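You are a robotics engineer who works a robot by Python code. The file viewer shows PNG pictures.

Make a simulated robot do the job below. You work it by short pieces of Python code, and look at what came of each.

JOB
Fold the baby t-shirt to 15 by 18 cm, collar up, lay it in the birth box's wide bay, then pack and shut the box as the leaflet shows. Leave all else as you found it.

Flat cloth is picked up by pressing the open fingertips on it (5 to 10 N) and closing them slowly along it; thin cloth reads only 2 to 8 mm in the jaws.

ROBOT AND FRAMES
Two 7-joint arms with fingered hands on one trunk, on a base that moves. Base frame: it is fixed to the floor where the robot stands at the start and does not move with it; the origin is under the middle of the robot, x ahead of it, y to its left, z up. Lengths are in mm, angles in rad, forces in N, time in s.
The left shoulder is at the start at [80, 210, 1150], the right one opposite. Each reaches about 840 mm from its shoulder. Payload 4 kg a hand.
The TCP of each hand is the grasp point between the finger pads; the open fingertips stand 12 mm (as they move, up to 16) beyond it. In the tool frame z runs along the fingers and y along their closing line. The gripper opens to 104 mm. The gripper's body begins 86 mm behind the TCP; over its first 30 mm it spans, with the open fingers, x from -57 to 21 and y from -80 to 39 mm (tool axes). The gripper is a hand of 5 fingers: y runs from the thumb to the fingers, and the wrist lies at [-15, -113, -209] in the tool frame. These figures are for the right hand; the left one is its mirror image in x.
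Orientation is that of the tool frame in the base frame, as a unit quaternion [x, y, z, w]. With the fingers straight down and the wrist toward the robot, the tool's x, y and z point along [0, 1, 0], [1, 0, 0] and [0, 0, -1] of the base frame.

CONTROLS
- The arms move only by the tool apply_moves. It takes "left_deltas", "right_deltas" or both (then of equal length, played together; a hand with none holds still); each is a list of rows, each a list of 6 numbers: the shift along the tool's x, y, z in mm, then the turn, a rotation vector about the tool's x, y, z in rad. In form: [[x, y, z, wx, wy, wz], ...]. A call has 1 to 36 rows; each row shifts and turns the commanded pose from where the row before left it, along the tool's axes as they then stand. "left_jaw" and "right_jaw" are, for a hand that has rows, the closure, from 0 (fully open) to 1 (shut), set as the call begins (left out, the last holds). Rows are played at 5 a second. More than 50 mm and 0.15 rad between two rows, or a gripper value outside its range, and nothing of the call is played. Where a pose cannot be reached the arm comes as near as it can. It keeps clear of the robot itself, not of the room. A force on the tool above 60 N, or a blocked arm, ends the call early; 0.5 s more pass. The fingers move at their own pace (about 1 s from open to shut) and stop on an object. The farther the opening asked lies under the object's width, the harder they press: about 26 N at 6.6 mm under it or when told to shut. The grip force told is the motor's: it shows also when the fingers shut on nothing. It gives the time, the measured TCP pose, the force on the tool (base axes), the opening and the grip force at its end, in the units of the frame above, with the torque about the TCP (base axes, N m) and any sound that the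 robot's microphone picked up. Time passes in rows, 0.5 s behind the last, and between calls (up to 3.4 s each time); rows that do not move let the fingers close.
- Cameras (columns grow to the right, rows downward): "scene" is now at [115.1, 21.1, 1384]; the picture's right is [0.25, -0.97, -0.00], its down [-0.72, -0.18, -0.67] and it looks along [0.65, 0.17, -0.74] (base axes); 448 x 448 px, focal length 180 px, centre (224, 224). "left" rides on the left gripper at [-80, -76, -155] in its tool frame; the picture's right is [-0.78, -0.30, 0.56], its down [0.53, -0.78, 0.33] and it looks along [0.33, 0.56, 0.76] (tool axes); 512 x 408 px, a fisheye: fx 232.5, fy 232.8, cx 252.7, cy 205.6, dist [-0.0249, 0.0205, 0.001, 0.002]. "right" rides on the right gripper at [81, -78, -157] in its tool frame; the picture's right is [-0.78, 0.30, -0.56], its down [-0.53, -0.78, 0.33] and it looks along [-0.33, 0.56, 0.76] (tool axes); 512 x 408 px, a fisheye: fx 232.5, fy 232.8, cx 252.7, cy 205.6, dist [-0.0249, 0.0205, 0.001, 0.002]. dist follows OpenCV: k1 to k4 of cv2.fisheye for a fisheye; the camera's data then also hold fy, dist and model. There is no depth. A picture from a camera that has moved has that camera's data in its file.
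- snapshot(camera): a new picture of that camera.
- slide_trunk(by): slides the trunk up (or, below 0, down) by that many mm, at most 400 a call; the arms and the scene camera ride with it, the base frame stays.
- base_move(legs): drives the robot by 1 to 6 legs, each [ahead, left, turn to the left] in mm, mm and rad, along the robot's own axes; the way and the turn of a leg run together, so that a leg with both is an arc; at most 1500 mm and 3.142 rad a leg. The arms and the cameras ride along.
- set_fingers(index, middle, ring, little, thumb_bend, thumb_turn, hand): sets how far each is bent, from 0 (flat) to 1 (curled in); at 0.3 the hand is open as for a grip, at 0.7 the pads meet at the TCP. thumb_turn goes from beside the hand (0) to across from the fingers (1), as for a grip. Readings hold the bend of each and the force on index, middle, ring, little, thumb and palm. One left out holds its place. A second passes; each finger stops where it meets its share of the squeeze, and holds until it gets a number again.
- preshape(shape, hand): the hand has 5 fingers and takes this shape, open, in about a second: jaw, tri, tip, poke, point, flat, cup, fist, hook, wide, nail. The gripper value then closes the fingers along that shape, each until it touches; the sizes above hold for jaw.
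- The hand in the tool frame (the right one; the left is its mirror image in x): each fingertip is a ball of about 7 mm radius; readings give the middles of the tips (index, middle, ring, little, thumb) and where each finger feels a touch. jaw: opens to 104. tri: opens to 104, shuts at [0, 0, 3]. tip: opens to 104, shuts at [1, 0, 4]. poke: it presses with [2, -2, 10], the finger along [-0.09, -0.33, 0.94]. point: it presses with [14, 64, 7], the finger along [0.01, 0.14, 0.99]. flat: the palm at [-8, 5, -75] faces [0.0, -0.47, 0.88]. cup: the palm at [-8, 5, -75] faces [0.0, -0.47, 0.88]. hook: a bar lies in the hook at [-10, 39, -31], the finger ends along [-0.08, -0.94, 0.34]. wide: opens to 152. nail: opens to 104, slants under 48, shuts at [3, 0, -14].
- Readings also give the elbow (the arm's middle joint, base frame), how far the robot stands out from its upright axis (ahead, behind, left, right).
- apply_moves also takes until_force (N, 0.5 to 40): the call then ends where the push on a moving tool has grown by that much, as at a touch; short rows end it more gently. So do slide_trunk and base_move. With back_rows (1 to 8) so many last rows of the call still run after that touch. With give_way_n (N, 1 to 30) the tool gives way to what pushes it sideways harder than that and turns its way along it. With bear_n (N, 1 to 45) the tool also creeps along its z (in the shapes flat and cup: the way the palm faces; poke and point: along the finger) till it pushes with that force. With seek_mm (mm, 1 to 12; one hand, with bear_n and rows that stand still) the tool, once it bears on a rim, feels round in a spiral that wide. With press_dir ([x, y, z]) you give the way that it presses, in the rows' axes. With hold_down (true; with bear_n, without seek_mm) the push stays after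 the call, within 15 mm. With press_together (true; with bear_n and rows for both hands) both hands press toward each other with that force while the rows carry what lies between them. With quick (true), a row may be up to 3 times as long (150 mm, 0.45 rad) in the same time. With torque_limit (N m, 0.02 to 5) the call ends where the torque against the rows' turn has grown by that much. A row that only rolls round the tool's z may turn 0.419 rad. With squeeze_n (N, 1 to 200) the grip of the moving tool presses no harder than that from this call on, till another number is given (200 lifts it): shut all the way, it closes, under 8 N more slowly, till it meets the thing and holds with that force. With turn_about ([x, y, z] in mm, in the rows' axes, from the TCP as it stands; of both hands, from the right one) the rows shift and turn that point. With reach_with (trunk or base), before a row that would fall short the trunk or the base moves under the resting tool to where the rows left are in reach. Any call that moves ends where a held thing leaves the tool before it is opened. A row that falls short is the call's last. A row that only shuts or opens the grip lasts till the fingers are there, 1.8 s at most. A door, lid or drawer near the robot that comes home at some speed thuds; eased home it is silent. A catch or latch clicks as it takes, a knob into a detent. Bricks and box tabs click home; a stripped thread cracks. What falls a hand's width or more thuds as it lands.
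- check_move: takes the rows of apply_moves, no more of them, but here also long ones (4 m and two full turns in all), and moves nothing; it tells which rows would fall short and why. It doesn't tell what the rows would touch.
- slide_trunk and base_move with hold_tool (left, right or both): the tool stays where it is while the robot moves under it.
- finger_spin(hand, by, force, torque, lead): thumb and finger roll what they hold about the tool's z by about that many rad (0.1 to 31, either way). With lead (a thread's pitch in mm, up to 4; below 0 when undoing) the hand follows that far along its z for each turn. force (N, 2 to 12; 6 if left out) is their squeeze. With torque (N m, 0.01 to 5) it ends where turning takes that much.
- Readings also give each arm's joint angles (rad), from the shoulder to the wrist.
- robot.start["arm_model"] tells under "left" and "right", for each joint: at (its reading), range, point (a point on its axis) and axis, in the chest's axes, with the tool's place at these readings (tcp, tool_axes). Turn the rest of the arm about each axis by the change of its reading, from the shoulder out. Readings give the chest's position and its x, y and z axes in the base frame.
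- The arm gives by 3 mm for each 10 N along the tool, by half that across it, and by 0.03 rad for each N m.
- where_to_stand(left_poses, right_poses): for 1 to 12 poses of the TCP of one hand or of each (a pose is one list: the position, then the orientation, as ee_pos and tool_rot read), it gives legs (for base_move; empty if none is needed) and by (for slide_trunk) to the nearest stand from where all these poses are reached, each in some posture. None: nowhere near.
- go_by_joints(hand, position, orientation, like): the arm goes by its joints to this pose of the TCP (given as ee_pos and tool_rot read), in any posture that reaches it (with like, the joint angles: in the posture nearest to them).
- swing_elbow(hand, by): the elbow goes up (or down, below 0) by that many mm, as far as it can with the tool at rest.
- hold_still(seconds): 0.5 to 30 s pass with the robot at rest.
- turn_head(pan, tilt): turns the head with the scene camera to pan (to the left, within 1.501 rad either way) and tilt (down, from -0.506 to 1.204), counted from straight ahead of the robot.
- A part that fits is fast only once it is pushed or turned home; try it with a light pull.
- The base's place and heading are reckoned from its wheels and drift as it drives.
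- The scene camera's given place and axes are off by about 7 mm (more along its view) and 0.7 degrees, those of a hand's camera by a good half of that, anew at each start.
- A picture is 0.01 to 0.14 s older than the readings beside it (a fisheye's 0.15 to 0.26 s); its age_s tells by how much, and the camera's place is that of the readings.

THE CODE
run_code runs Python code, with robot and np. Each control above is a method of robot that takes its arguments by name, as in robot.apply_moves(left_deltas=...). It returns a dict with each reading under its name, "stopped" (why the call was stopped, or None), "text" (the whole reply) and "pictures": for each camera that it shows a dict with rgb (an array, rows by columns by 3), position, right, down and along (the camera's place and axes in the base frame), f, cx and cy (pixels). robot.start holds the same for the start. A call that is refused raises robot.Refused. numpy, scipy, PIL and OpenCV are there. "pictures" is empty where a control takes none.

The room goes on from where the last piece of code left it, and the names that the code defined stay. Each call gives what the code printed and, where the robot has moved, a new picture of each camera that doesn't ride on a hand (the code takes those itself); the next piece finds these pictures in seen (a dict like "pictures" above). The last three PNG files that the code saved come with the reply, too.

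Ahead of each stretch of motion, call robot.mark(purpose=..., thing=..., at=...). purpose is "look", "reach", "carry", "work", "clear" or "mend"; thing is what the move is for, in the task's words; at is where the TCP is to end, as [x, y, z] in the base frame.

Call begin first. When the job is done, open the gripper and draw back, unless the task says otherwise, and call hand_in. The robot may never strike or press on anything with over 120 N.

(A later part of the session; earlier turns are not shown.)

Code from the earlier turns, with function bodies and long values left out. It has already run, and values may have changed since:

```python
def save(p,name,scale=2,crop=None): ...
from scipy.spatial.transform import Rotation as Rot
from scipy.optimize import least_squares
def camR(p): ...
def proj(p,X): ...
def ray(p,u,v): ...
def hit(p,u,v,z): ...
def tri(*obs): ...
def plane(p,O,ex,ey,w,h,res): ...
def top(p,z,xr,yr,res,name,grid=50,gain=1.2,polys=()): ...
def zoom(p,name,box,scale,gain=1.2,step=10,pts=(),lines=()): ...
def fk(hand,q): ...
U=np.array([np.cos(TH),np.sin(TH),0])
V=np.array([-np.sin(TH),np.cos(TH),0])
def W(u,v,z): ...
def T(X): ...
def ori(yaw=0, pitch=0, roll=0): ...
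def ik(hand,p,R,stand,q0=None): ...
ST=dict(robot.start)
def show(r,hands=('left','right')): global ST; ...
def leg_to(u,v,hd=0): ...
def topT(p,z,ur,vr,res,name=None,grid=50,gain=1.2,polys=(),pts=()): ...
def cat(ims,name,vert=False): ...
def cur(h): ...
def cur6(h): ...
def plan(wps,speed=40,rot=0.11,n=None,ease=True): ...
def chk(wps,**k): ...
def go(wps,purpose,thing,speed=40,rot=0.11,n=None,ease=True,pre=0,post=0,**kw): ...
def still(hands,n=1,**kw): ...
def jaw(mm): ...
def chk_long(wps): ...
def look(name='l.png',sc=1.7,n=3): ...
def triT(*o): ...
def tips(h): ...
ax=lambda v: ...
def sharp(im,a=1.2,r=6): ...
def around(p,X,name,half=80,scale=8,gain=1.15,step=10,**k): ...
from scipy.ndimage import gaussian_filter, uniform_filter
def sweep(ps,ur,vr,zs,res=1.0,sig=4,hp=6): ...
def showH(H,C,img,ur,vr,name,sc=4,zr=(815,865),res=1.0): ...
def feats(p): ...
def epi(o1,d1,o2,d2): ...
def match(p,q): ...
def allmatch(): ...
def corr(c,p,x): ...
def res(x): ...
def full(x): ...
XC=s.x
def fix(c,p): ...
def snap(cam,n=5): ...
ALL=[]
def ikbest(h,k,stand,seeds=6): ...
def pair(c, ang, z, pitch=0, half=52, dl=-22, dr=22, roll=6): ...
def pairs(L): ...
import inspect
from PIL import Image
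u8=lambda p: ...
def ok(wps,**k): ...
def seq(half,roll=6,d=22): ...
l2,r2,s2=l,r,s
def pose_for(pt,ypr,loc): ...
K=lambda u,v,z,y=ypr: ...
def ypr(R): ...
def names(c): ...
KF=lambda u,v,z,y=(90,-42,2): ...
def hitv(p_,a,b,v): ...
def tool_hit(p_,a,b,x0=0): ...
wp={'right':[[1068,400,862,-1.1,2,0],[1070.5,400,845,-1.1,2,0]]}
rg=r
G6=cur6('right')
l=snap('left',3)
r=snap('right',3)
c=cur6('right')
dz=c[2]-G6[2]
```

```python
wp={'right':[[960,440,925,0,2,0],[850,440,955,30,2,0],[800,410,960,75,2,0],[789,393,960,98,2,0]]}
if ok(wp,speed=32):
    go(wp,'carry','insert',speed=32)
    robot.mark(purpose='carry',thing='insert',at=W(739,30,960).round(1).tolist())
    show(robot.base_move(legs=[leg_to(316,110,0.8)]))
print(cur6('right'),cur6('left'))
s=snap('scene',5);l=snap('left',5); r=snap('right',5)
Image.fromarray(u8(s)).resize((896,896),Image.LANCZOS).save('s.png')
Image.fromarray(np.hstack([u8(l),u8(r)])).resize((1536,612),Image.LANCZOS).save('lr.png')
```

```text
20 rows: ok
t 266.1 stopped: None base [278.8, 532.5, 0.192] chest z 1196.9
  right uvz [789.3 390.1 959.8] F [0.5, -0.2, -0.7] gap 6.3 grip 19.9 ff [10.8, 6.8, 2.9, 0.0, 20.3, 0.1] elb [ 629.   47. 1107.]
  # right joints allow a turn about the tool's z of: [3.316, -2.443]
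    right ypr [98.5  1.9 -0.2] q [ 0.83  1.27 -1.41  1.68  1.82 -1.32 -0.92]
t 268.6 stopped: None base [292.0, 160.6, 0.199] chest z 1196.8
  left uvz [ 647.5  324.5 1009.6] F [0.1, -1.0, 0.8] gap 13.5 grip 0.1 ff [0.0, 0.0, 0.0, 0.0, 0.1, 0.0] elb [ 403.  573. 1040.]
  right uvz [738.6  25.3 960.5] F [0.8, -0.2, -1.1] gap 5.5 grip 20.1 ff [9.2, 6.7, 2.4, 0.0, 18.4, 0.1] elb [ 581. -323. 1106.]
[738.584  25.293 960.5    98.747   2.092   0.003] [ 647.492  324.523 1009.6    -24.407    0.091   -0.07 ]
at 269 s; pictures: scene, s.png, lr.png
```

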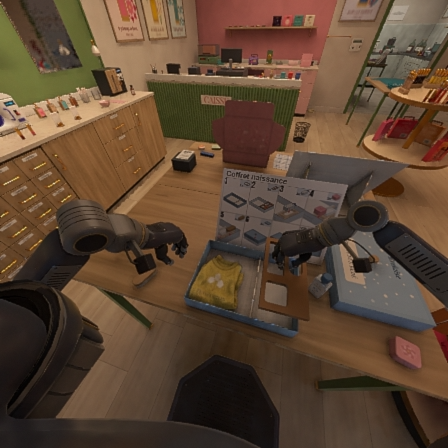

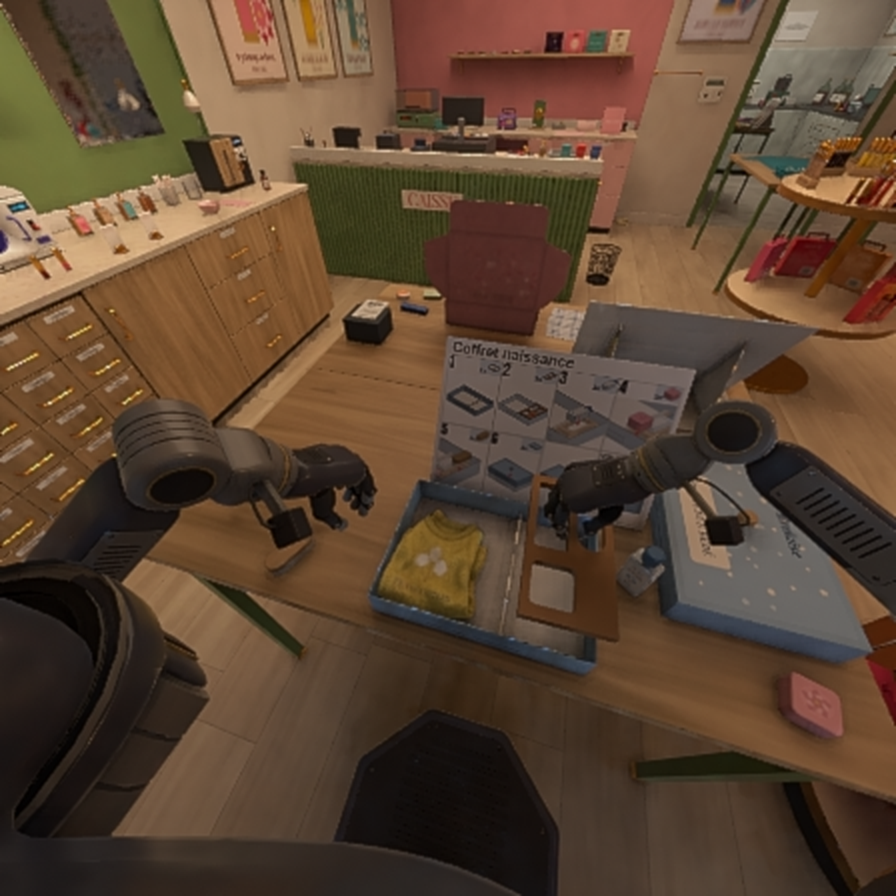

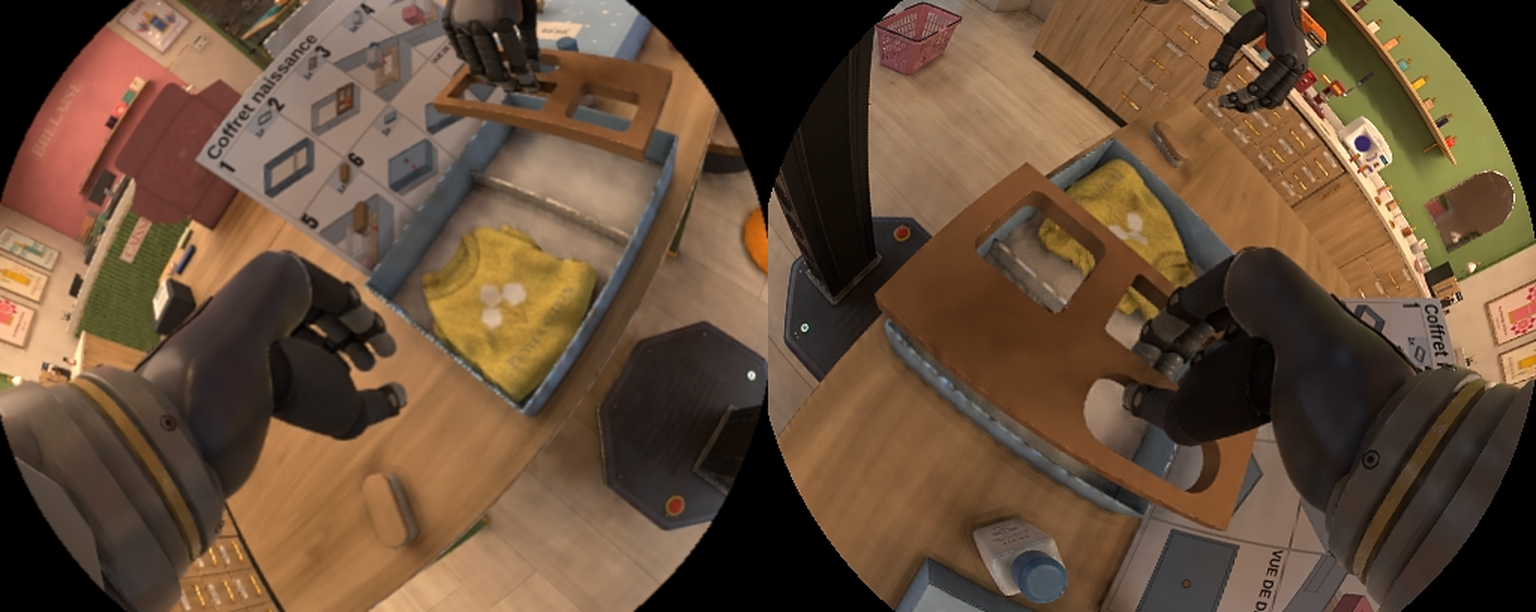

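```python
s3,l3,r3=s,l,r
dn=W(862,0,822)-W(990,0,1080); Ln=np.linalg.norm(dn); dn/=Ln
def leaf(p_,v0=295,v1=-125,t0=0,t1=290,rs=0.3,gain=1.5):
    im=Image.fromarray(np.clip(plane(p_,W(990,v0,1080)+dn*t0,-V,dn,int((v0-v1)/rs),int((t1-t0)/rs),rs)*gain,0,255).astype(np.uint8)); return sharp(im,1.0,3)
cands=[(i,c_,T(np.array(p_['position'])).round().astype(int).tolist()) for i,(c_,p_) in enumerate(ALL) if i>=64]
print(cands)
leaf(r2).save('z.png'); leaf(s).save('z2.png'); leaf(l).save('z3.png')
```

```text
[(64, 'left', [683, 319, 1215]), (65, 'right', [683, 226, 1215]), (66, 'scene', [421, 495, 1434]), (67, 'left', [705, 234, 1176]), (68, 'right', [701, 142, 1177]), (69, 'scene', [420, 495, 1434]), (70, 'left', [568, 209, 1040]), (71, 'right', [570, 176, 1043]), (72, 'left', [580, 203, 1036]), (73, 'right', [576, 184, 1040]), (74, 'scene', [420, 495, 1433]), (75, 'left', [557, 247, 1128]), (76, 'right', [553, 136, 1130]), (77, 'left', [542, 361, 1150]), (78, 'right', [610, 273, 1020]), (79, 'right', [605, 271, 1000]), (80, 'left', [542, 361, 1150]), (81, 'right', [658, 285, 999]), (82, 'left', [542, 361, 1150]), (83, 'right', [659, 286, 999]), (84, 'scene', [420, 495, 1434]), (85, 'left', [542, 360, 1150]), (86, 'right', [596, 198, 1130]), (87, 'right', [596, 198, 1130]), (88, 'left', [543, 360, 1148]), (89, 'right', [627, 243, 1077]), (90, 'left', [543, 360, 1148]), (91, 'right', [621, 218, 1060]), (92, 'left', [543, 360, 1148]), (93, 'right', [573, 262, 1069]), (94, 'left', [543, 360, 1148]), (95, 'right', [588, 119, 1038]), (96, 'left', [543, 360, 1148]), (97, 'right', [588, 159, 1038]), (98, 'left', [543, 360, 1148]), (99, 'right', [592, 117, 1091]), (100, 'left', [543, 360, 1149]), (101, 'right', [576, 149, 1038]), (102, 'scene', [420, 495, 1434]), (103, 'left', [543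, 360, 1148]), (104, 'right', [574, 1, 1112]), (105, 'left', [543, 360, 1148]), (106, 'right', [594, 36, 1040]), (107, 'left', [543, 360, 1149]), (108, 'right', [594, 73, 1042]), (109, 'scene', [420, 495, 1433]), (110, 'left', [543, 360, 1149]), (111, 'right', [575, 10, 1127]), (112, 'scene', [480, 500, 1432]), (113, 'left', [597, 650, 1165]), (114, 'right', [964, 482, 1049]), (115, 'right', [989, 484, 987]), (116, 'right', [989, 484, 987]), (117, 'left', [597, 650, 1166]), (118, 'right', [964, 508, 1046]), (119, 'scene', [428, 132, 1432]), (120, 'left', [544, 283, 1165]), (121, 'right', [670, -70, 1114])]
at 269 s; pictures: z.png, z2.png, z3.png
```

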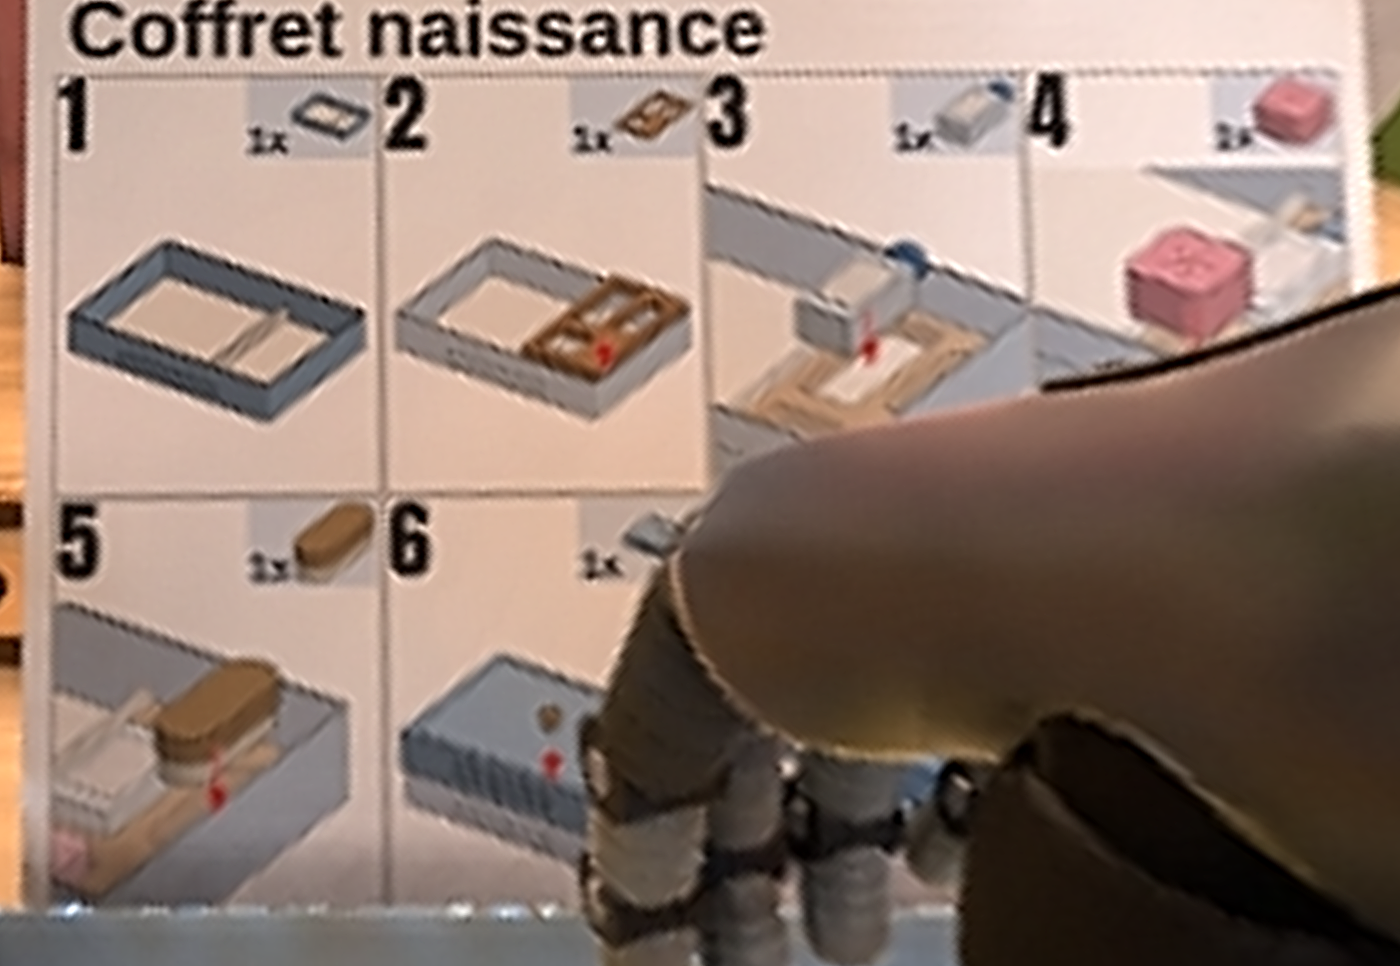

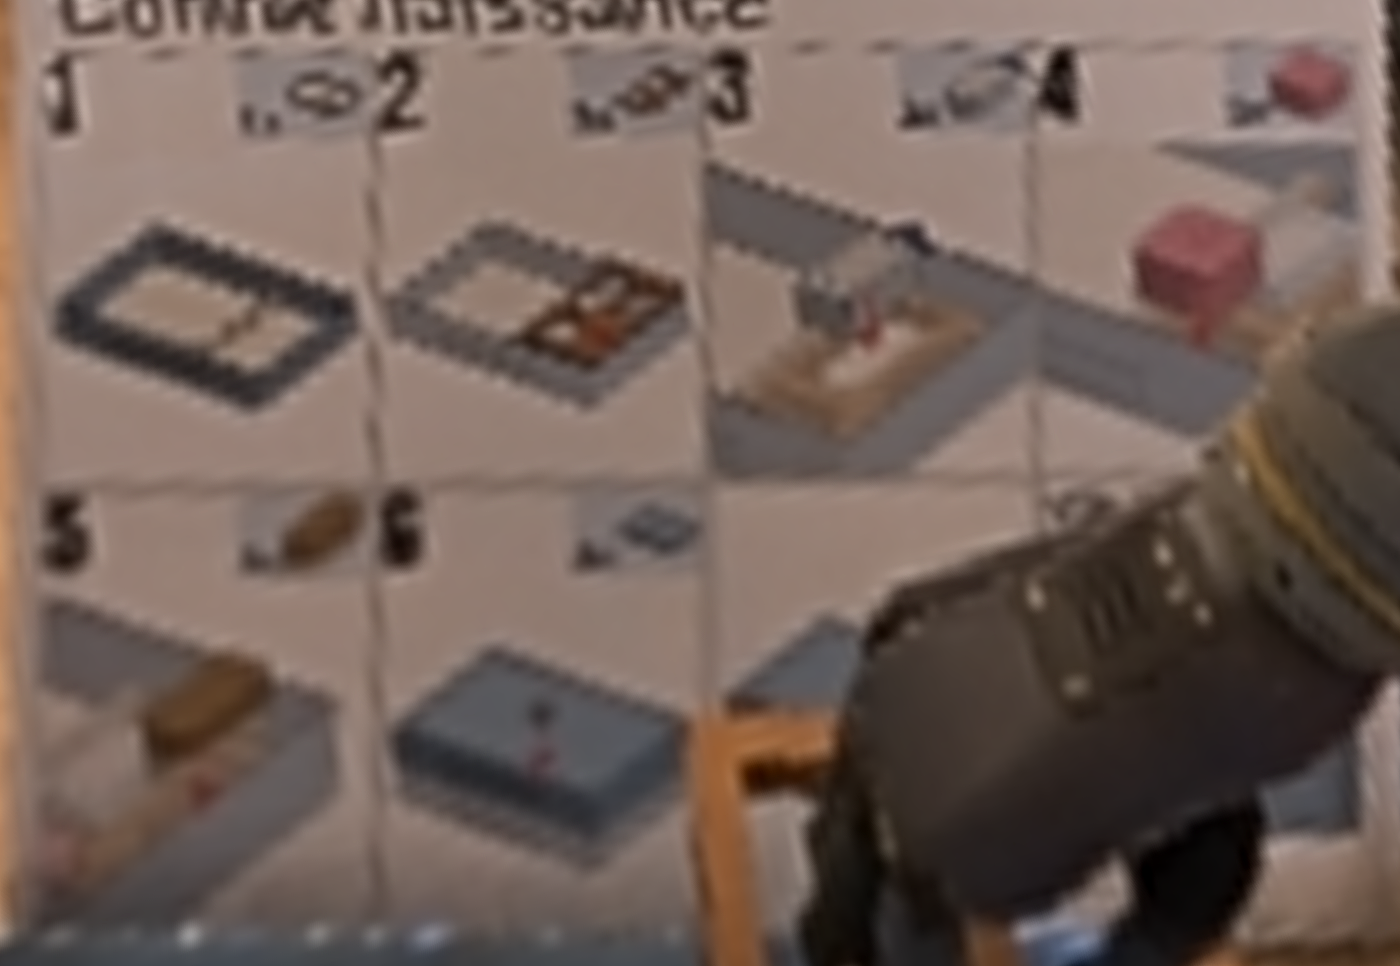

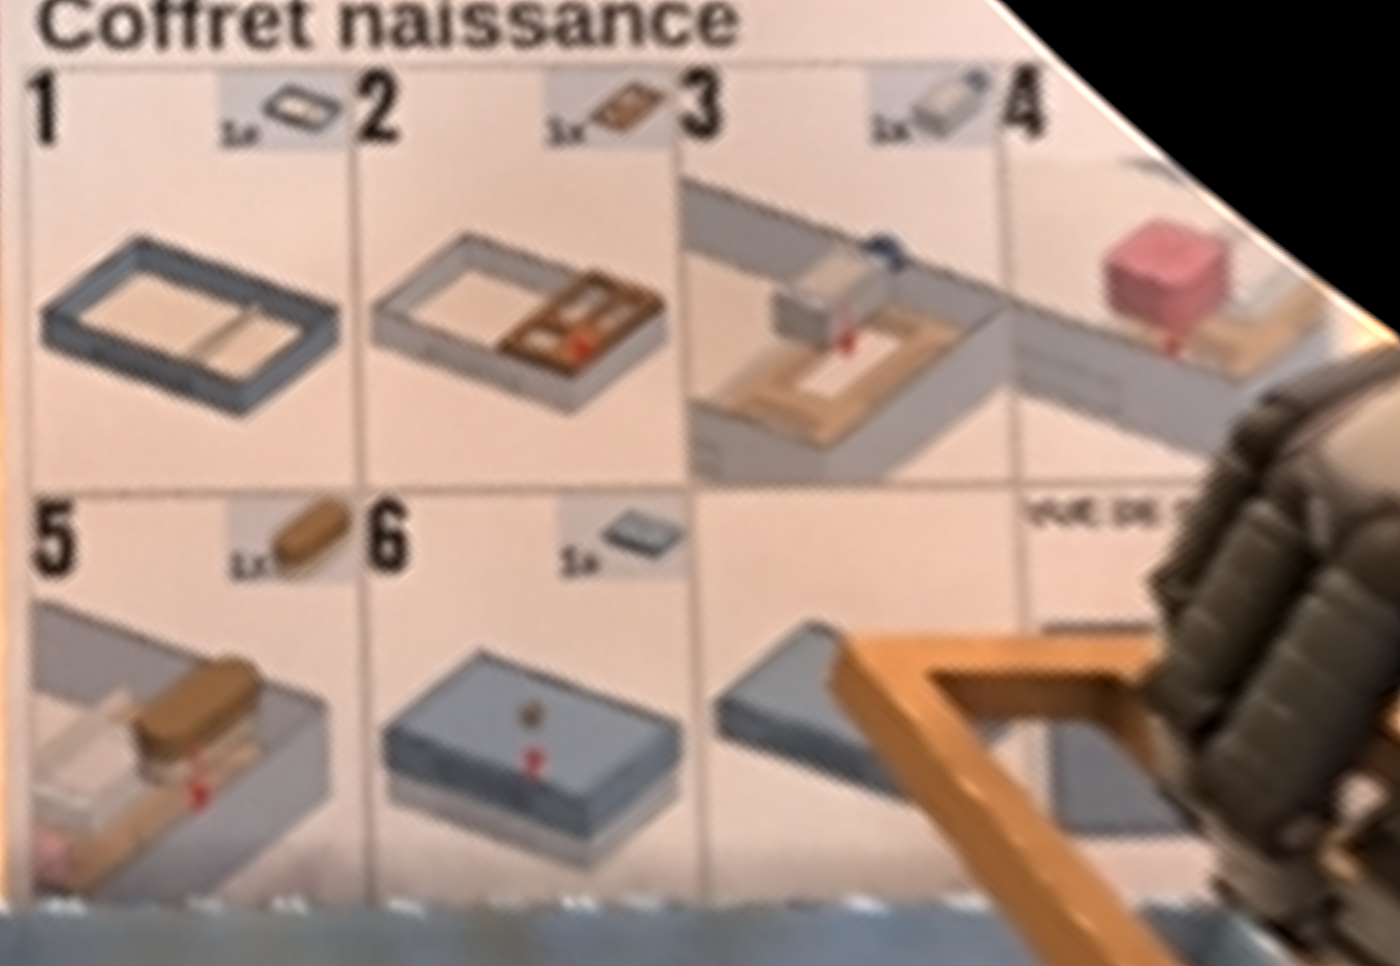

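```python
cat([around(l,(720,40,900),None,half=100,scale=4.2,step=10),around(r,(720,20,920),None,half=150,scale=2.9,step=20)],'z.png')
cat([topT(p_,879,(570,860),(-70,320),0.5,gain=1.4,grid=20) for p_ in (s,l)],'z2.png')
cat([topT(p_,964.5,(580,850),(-60,120),0.35,gain=1.4,grid=20) for p_ in (s,l,r)],'z3.png')
```

```text
at 269 s; pictures: z.png, z2.png, z3.png
```

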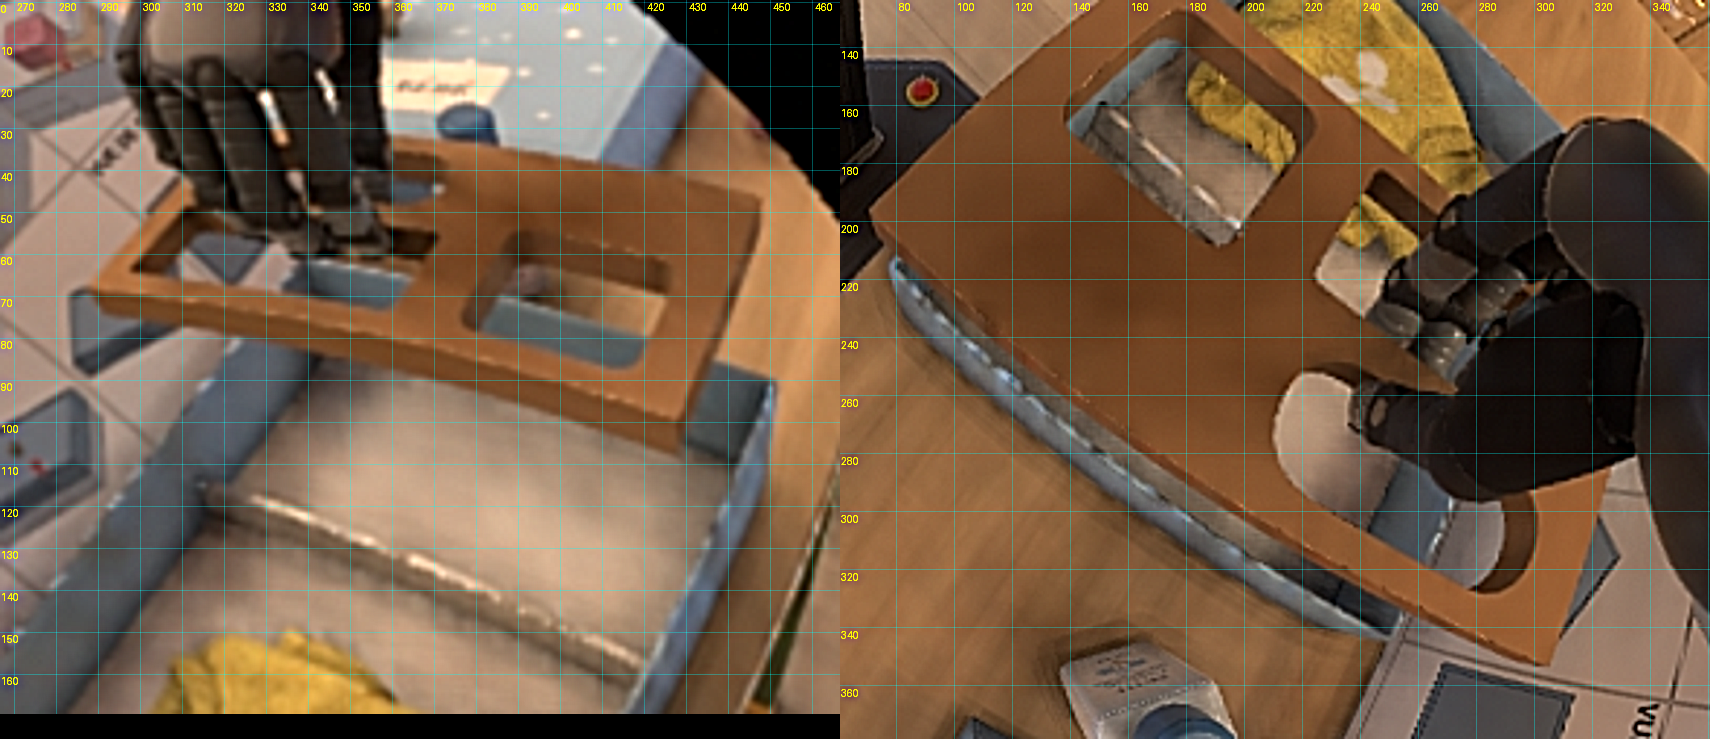

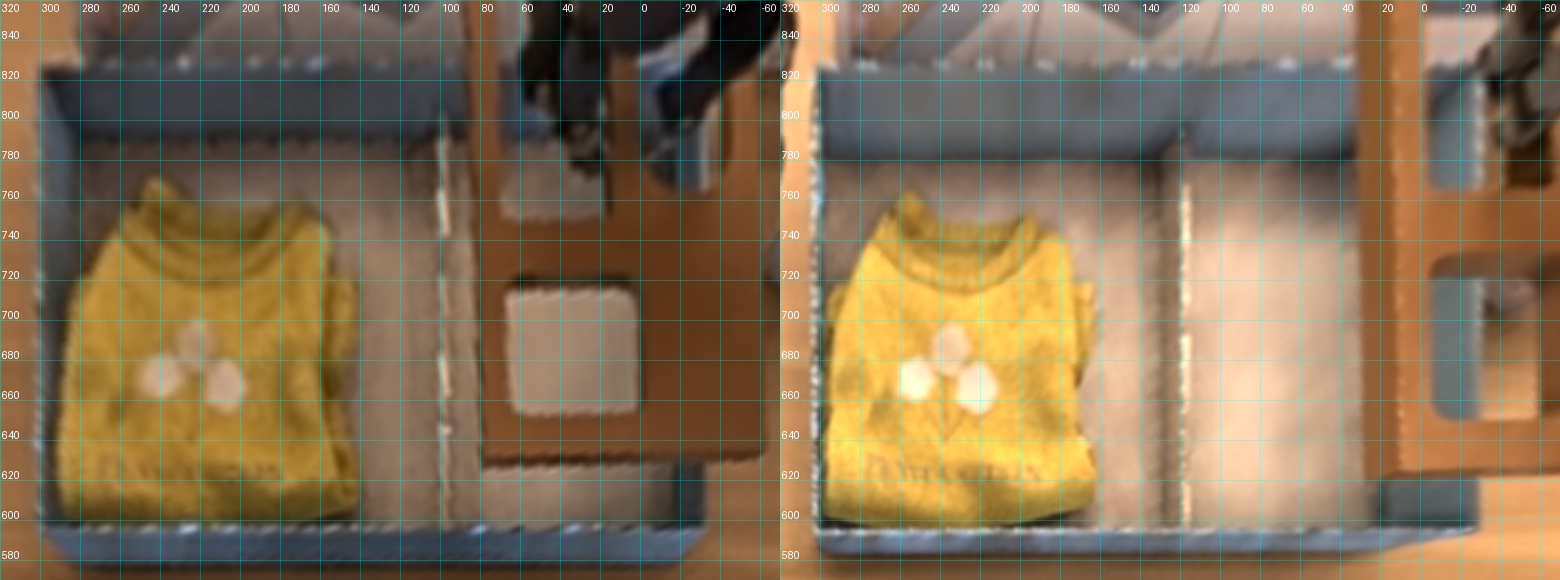

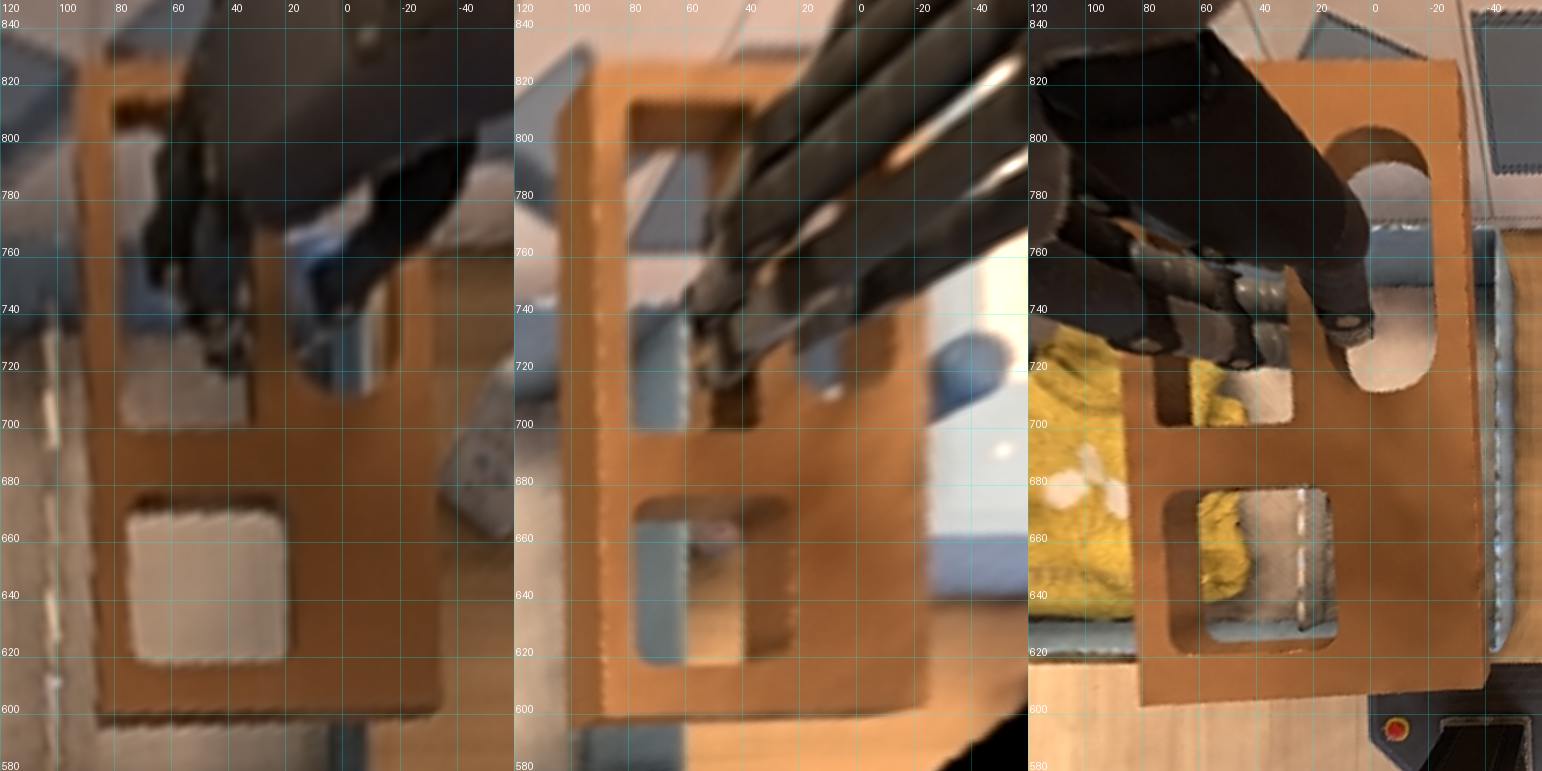

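```python
from scipy.ndimage import map_coordinates
def poseM(x):  # x=(u,v,z,yaw,pitch(about v),roll(about u)) deg, table frame
    return Rot.from_euler('ZYX',[x[3],x[4],x[5]],degrees=True).as_matrix(),np.array(x[:3],float)
def toW(x,P):
    R_,t_=poseM(x); Q=np.asarray(P,float)@R_.T+t_
    return Q[...,0:1]*U+Q[...,1:2]*V+Q[...,2:3]*np.array([0,0,1.])
def fit_edges(obs,x0,free=(0,1,2,3,4,5),rng=(3,2,1.5),prior=None,mode='step',n=14):
    """obs: list of (pic,[ (A,B) model segments ])"""
    x=np.array(x0,float); free=list(free)
    for rg_ in rng:
        D=[]
        for p_,segs in obs:
            im=gaussian_filter(np.log(np.asarray(p_['rgb'],float)+12),(0.6,0.6,0))
            for sg in segs:
                A,B=np.array(sg[0],float),np.array(sg[1],float); md=sg[2] if len(sg)>2 else mode
                P=A+(B-A)*np.linspace(0,1,n)[:,None]; q=proj(p_,toW(x,P)); q2=proj(p_,toW(x,P+(B-A)/np.linalg.norm(B-A)))
                t_=q2-q; t_/=np.linalg.norm(t_,axis=1)[:,None]; nn=np.c_[-t_[:,1],t_[:,0]]; o=np.arange(-rg_,rg_+.01,0.1)
                def smp(d): 
                    return sum(np.stack([map_coordinates(im[...,c_],[(q[:,1:2]+nn[:,1:2]*(o+d)+t_[:,1:2]*e_),(q[:,0:1]+nn[:,0:1]*(o+d)+t_[:,0:1]*e_)],order=1) for c_ in range(3)],-1) for e_ in (-1.5,0,1.5))/3
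                g=np.linalg.norm(smp(.6)-smp(-.6),axis=-1) if md=='step' else (2*smp(0)-smp(1.3)-smp(-1.3)).sum(-1)
                k_=g.argmax(1); good=(k_>0)&(k_<len(o)-1)&(g.max(1)>0.03)
                D.append((p_,P[good],(q+nn*o[k_][:,None])[good],nn[good]))
        def f(y):
            xx=x.copy(); xx[free]=y
            e=np.concatenate([((proj(p_,toW(xx,P))-q)*nn).sum(1) for p_,P,q,nn in D if len(P)])
            return e if prior is None else np.r_[e,(xx-x0)[free]*np.array(prior)[free]]
        o_=least_squares(f,x[free],loss='soft_l1',f_scale=0.3); x[free]=o_.x
    return x.round(2),round(float(np.median(np.abs(o_.fun))),2),len(o_.fun)
def draw(p_,x,segs,ctr,half,scale,gain=1.25): 
    return around(p_,ctr,None,half=half,scale=scale,gain=gain,step=0,lines=[toW(x,[sg[0],sg[1]]) for sg in segs])
# insert model from the picture on the table
def loc0(u,v):
    a=np.radians(-1.1); d=np.array([u-1075.6,v-420.6]); du=d[0]*np.cos(a)+d[1]*np.sin(a); dv=-d[0]*np.sin(a)+d[1]*np.cos(a); return np.array([-dv,du])
for nm,px in dict(nl=(1016.2,533.2),nr=(1012.2,310.5),fl=(1138.3,530.4),b_fl=(1124.9,432.5),b_nl=(1077.2,433.7),s_far=(1126.2,486),s_near=(1066,486),s_l=(1096,514.2),s_r=(1096,455.5),br_far=(1064,395),br_near=(1024,390),br_l=(1044,424.5),br_r=(1042,331.5)).items(): print(nm,loc0(*px).round(1),end='; ')
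E=lambda a,b,m=None:((*a,0),(*b,0))
ins_r=[E((-111.5,-55),(-111.5,55)),E((-105,61),(-15,61)),E((-100,-61),(105,-61)),E((111.5,-58),(111.5,-15)),E((-12,6),(-12,40)),E((-88,-8),(-42,-8)),E((-94,0),(-94,40)),E((-88,51.5),(-42,51.5))]
xr=fit_edges([(r,ins_r[:4])],(716,25.5,964.5,2.8,0,0),rng=(4,3,2)); print('\nr',xr)
ins_l=[E((-111.5,-55),(-111.5,55)),E((-105,61),(105,61)),E((-105,-61),(-15,-61)),E((111.5,0),(111.5,55))]
xl=fit_edges([(l,ins_l)],(713,33,964.5,1.5,0,0),rng=(3,2,1.5),prior=[0,0,.3,0,.3,.3]); print('l',xl)
cat([draw(l,xl[0],ins_l,(720,40,950),95,4.4),draw(r,xr[0],ins_r,(715,20,964),150,2.9)],'z.png')
```

```text
nl [-111.4  -61.6]; nr [111.3 -61.3]; fl [-111.    60.6]; b_fl [-12.8  49.1]; b_nl [-13.1   1.3]; s_far [-66.4  49.3]; s_near [-65.2 -10.9]; s_l [-94.   18.6]; s_r [-35.3  19.7]; br_far [ 25.8 -11.1]; br_near [ 31.6 -51. ]; br_l [ -3.3 -31.7]; br_r [ 89.7 -31.9]; 
r (array([716.47,  24.41, 964.05,   2.18,  -1.03,   2.13]), 0.18, 56)
l (array([710.25,  33.47, 965.24,   2.8 ,  -1.9 ,   2.6 ]), 0.12, 57)
at 269 s; pictures: z.png
```

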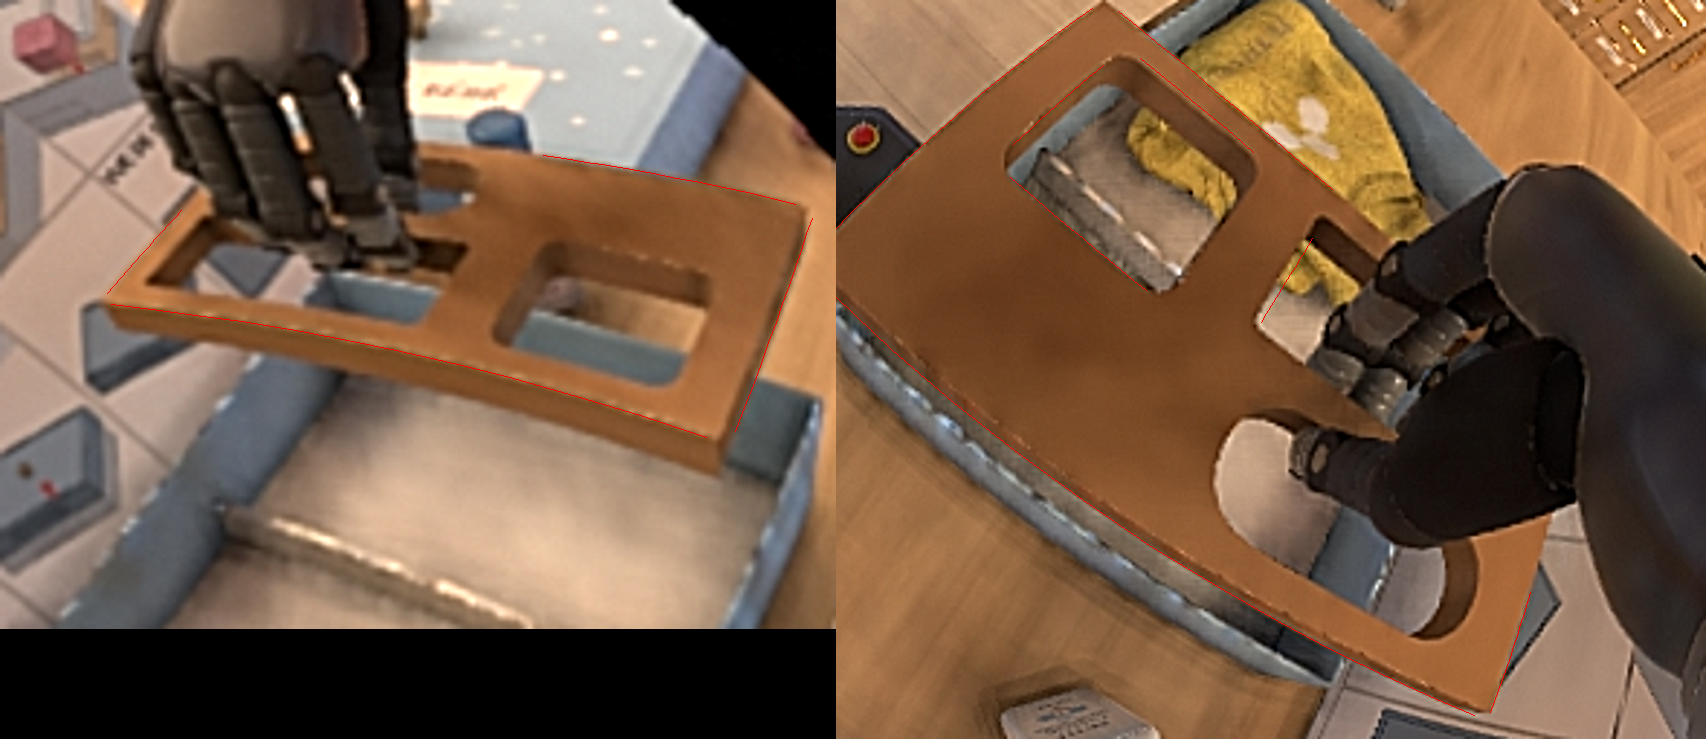

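```python
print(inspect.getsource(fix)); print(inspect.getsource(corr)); print(XC)
p0,R_=cur('right')
for nm,pp in (('raw',ALL[-1][1]),('fix',r)):
    print(nm,(R_.T@(np.array(pp['position'])-p0)).round(1),(R_.T@np.array(pp['along'])).round(4),(R_.T@np.array(pp['right'])).round(4))
p1=W(*G6[:3]);R1_=ori(*G6[3:]); print('at grip',(R1_.T@(np.array(rg['position'])-p1)).round(1),(R1_.T@np.array(rg['along'])).round(4),(R1_.T@np.array(rg['right'])).round(4))
tp=[W(*t) for t in tips('right')]; print(tips('right'))
cat([zoom(r,None,(190,170,320,310),6,pts=tp),zoom(rg,None,(190,170,320,310),6),zoom(l,None,(290,10,420,110),5,pts=tp)],'z.png')
```

```text
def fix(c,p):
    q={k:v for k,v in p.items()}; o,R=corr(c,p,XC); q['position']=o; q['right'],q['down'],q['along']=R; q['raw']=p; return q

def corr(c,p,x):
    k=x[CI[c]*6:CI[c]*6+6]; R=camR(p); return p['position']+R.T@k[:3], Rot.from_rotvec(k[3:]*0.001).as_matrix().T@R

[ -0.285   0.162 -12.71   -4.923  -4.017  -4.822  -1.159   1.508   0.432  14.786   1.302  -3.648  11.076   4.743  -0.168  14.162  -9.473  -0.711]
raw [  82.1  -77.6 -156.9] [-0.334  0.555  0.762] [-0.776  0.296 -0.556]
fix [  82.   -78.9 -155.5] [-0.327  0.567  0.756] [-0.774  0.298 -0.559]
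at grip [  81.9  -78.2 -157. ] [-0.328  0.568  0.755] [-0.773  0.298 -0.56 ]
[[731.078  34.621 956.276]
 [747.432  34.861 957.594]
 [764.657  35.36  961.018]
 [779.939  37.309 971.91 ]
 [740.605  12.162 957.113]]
at 269 s; pictures: none, as the robot has not moved
```

```python
go({'right':[[735,30,925,96.5,0,1],[734.5,31,898,96.4,0,1]]},'carry','insert',speed=20,post=1)
s=snap('scene',5);l=snap('left',5); r=snap('right',5)
cat([around(l,(712,35,885),None,half=90,scale=4.6,step=10),around(r,(712,20,885),None,half=150,scale=2.9,step=20)],'a1.png')
cat([topT(p_,882,(580,850),(-60,120),0.35,gain=1.4,grid=20) for p_ in (s,l,r)],'a2.png')
```

```text
t 270.0 stopped: None base [292.2, 160.4, 0.199] chest z 1197.4
  right uvz [733.5  29.8 898. ] F [-0.3, -0.7, -0.9] gap 5.5 grip 19.9 ff [9.3, 6.7, 2.4, 0.0, 18.4, 0.1] elb [ 577. -313. 1082.]
  # right joints allow a turn about the tool's z of: [2.094, -2.443]
    right ypr [96.3  0.   1.2] q [ 0.83  1.17 -1.54  1.66  1.69 -1.23 -0.92]
at 270 s; pictures: scene, a1.png, a2.png
```

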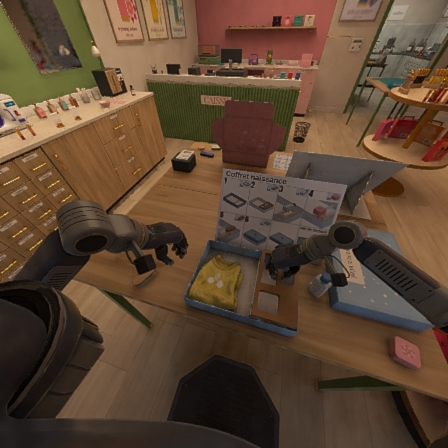

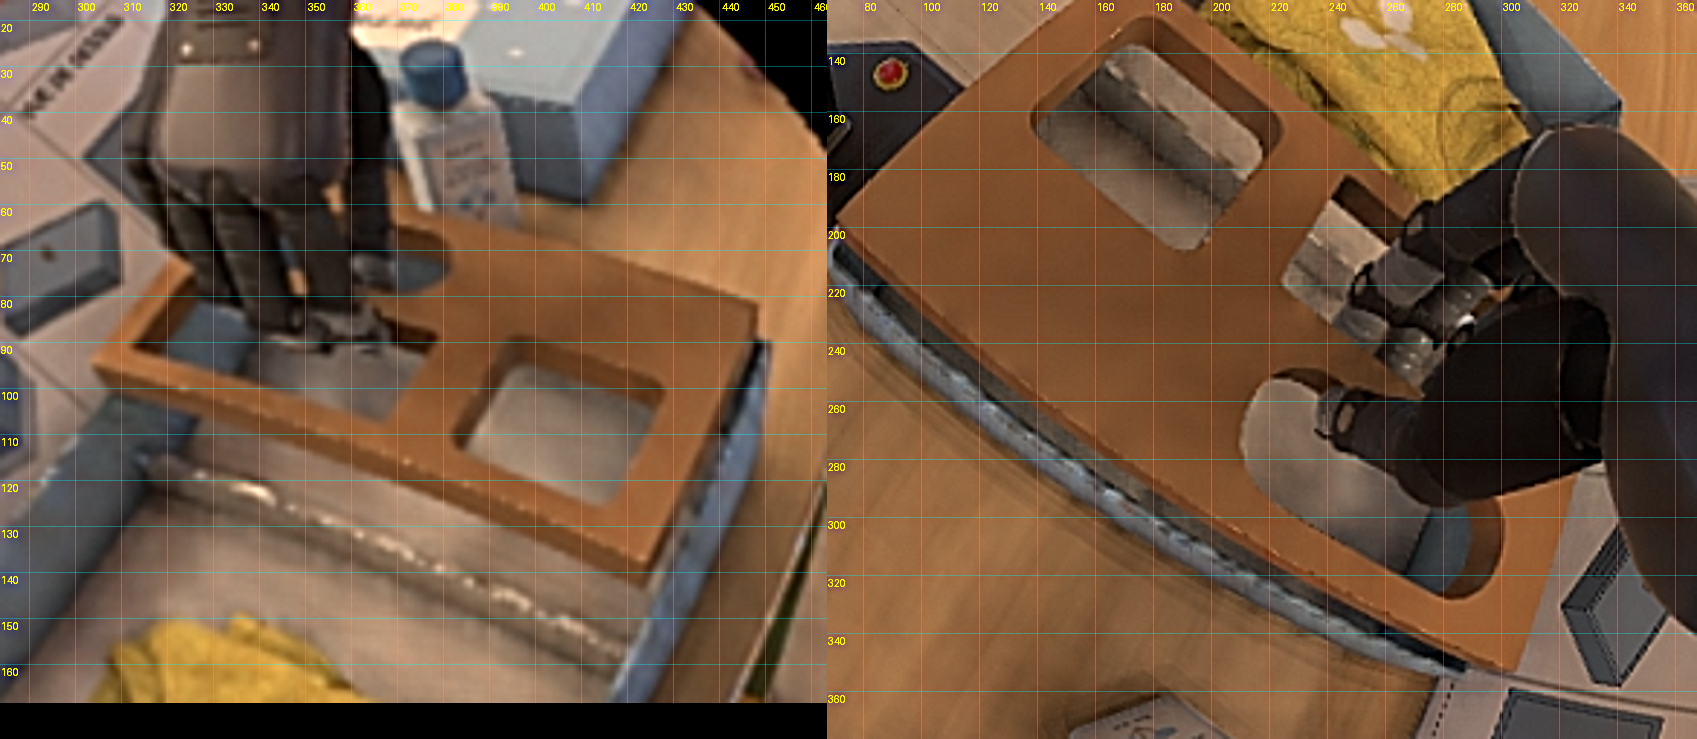

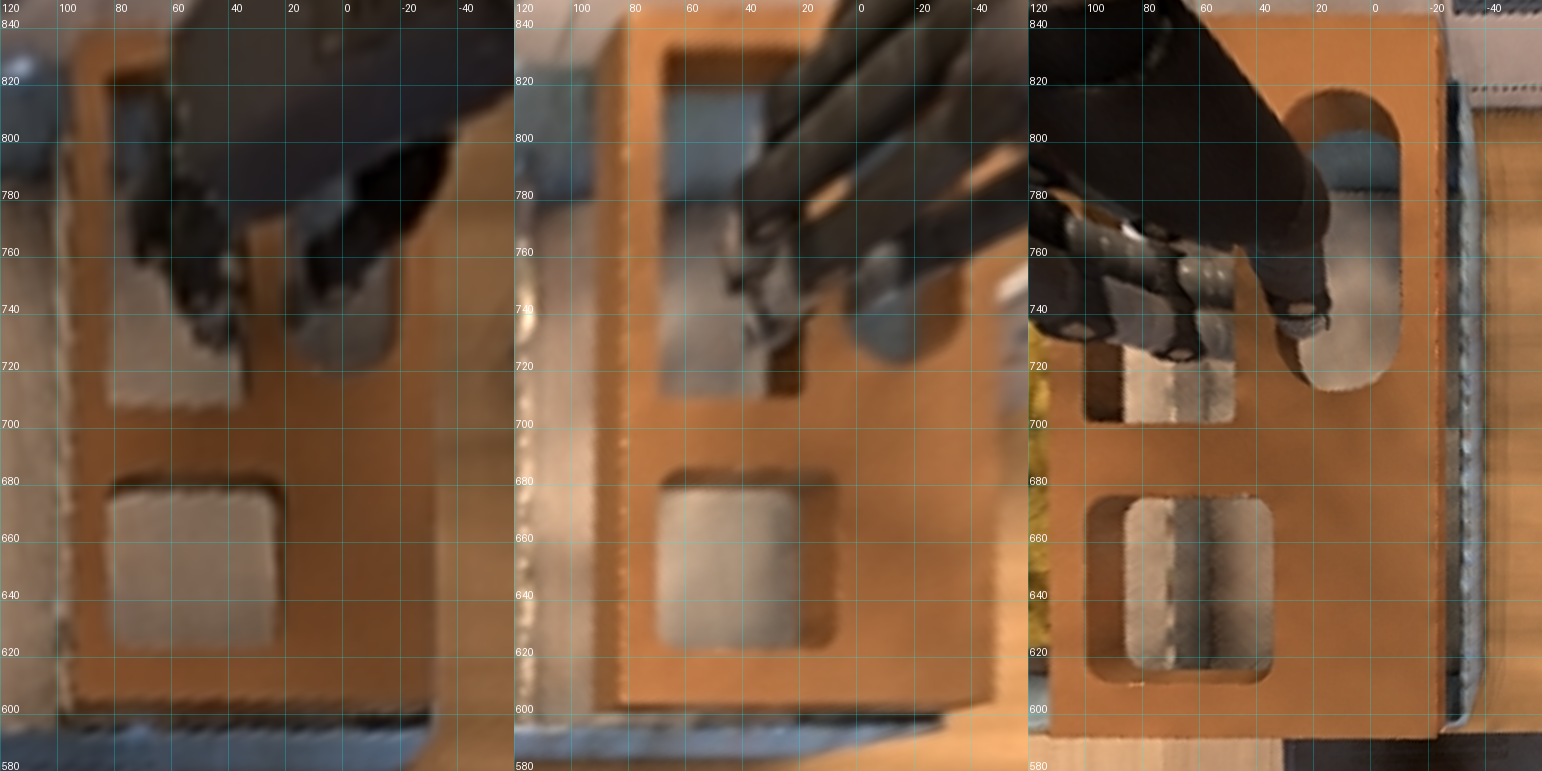

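```python
c=cur6('right')
go({'right':[[c[0],c[1]-0.3,870,*c[3:]],[c[0],c[1]-0.5,831,*c[3:]]]},'carry','insert',speed=7,until_force=4)
s=snap('scene',3);l=snap('left',3); r=snap('right',3)
cat([around(l,(712,35,850),None,half=90,scale=4.6,step=10),around(r,(712,20,850),None,half=150,scale=2.9,step=20)],'a1.png')
print(ST['right_moment'])
```

```text
t 273.4 stopped: stopped in row 12 (right hand): the force on the tool changed by as much as was asked; the commanded pose now lies on the row's line, as far along as the tool got base [292.1, 160.4, 0.199] chest z 1197.9
  right uvz [734.   28.5 836. ] F [-1.0, 0.2, 0.1] gap 6.1 grip 19.1 ff [10.7, 7.3, 1.5, 0.0, 19.8, 0.0] elb [ 565. -308. 1053.]
  # right joints allow a turn about the tool's z of: [2.443, -2.443]
  # stopped in row 12 (right hand): the force on the tool changed by as much as was asked; the commanded pose now lies on the row's line, as far along as the tool got
    right ypr [96.3 -0.   1.3] q [ 0.84  1.06 -1.63  1.57  1.61 -1.15 -1.02]
[-0.07, 0.06, -0.03]
at 273 s; pictures: scene, a1.png
```

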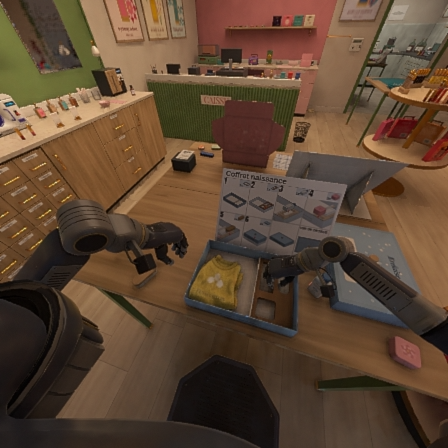

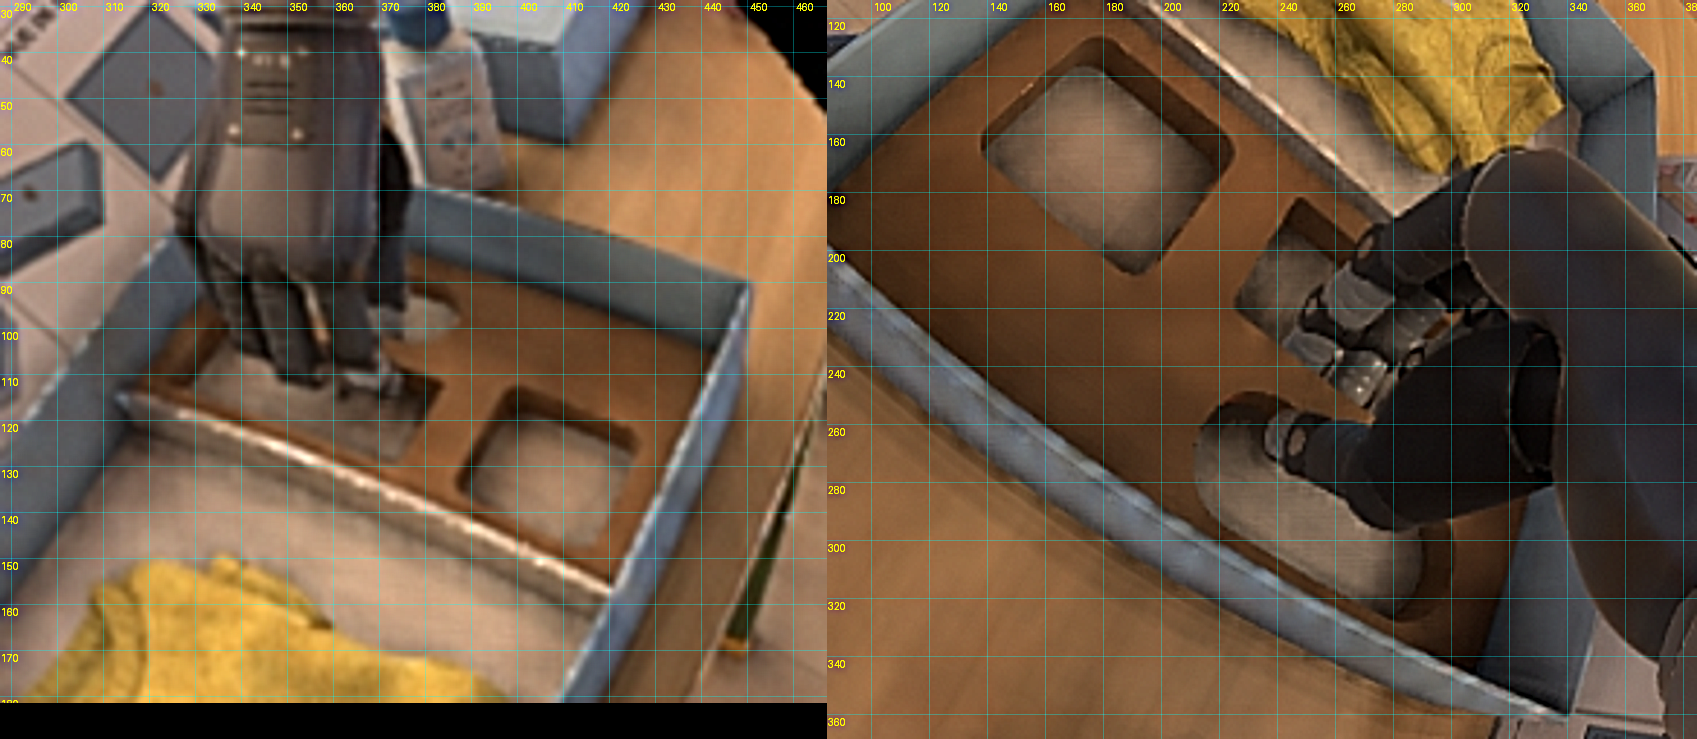

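```python
r4=fix('right',ALL[-4][1]); s4=fix('scene',ALL[-6][1]); l4=fix('left',ALL[-5][1])
a=zoom(r3,None,(125,335,225,408),7); b=zoom(l,None,(355,15,415,80),8); c_=zoom(s3,None,(298,262,345,305),12,step=5)
cat([a,b,c_],'a1.png')
pl1=fix('left',ALL[67][1]); a=zoom(pl1,None,(455,135,512,220),8); cat([a,around(fix('right',ALL[87][1]),(750,-100,860),None,half=50,scale=8)],'a2.png')
```

```text
at 273 s; pictures: a1.png, a2.png
```

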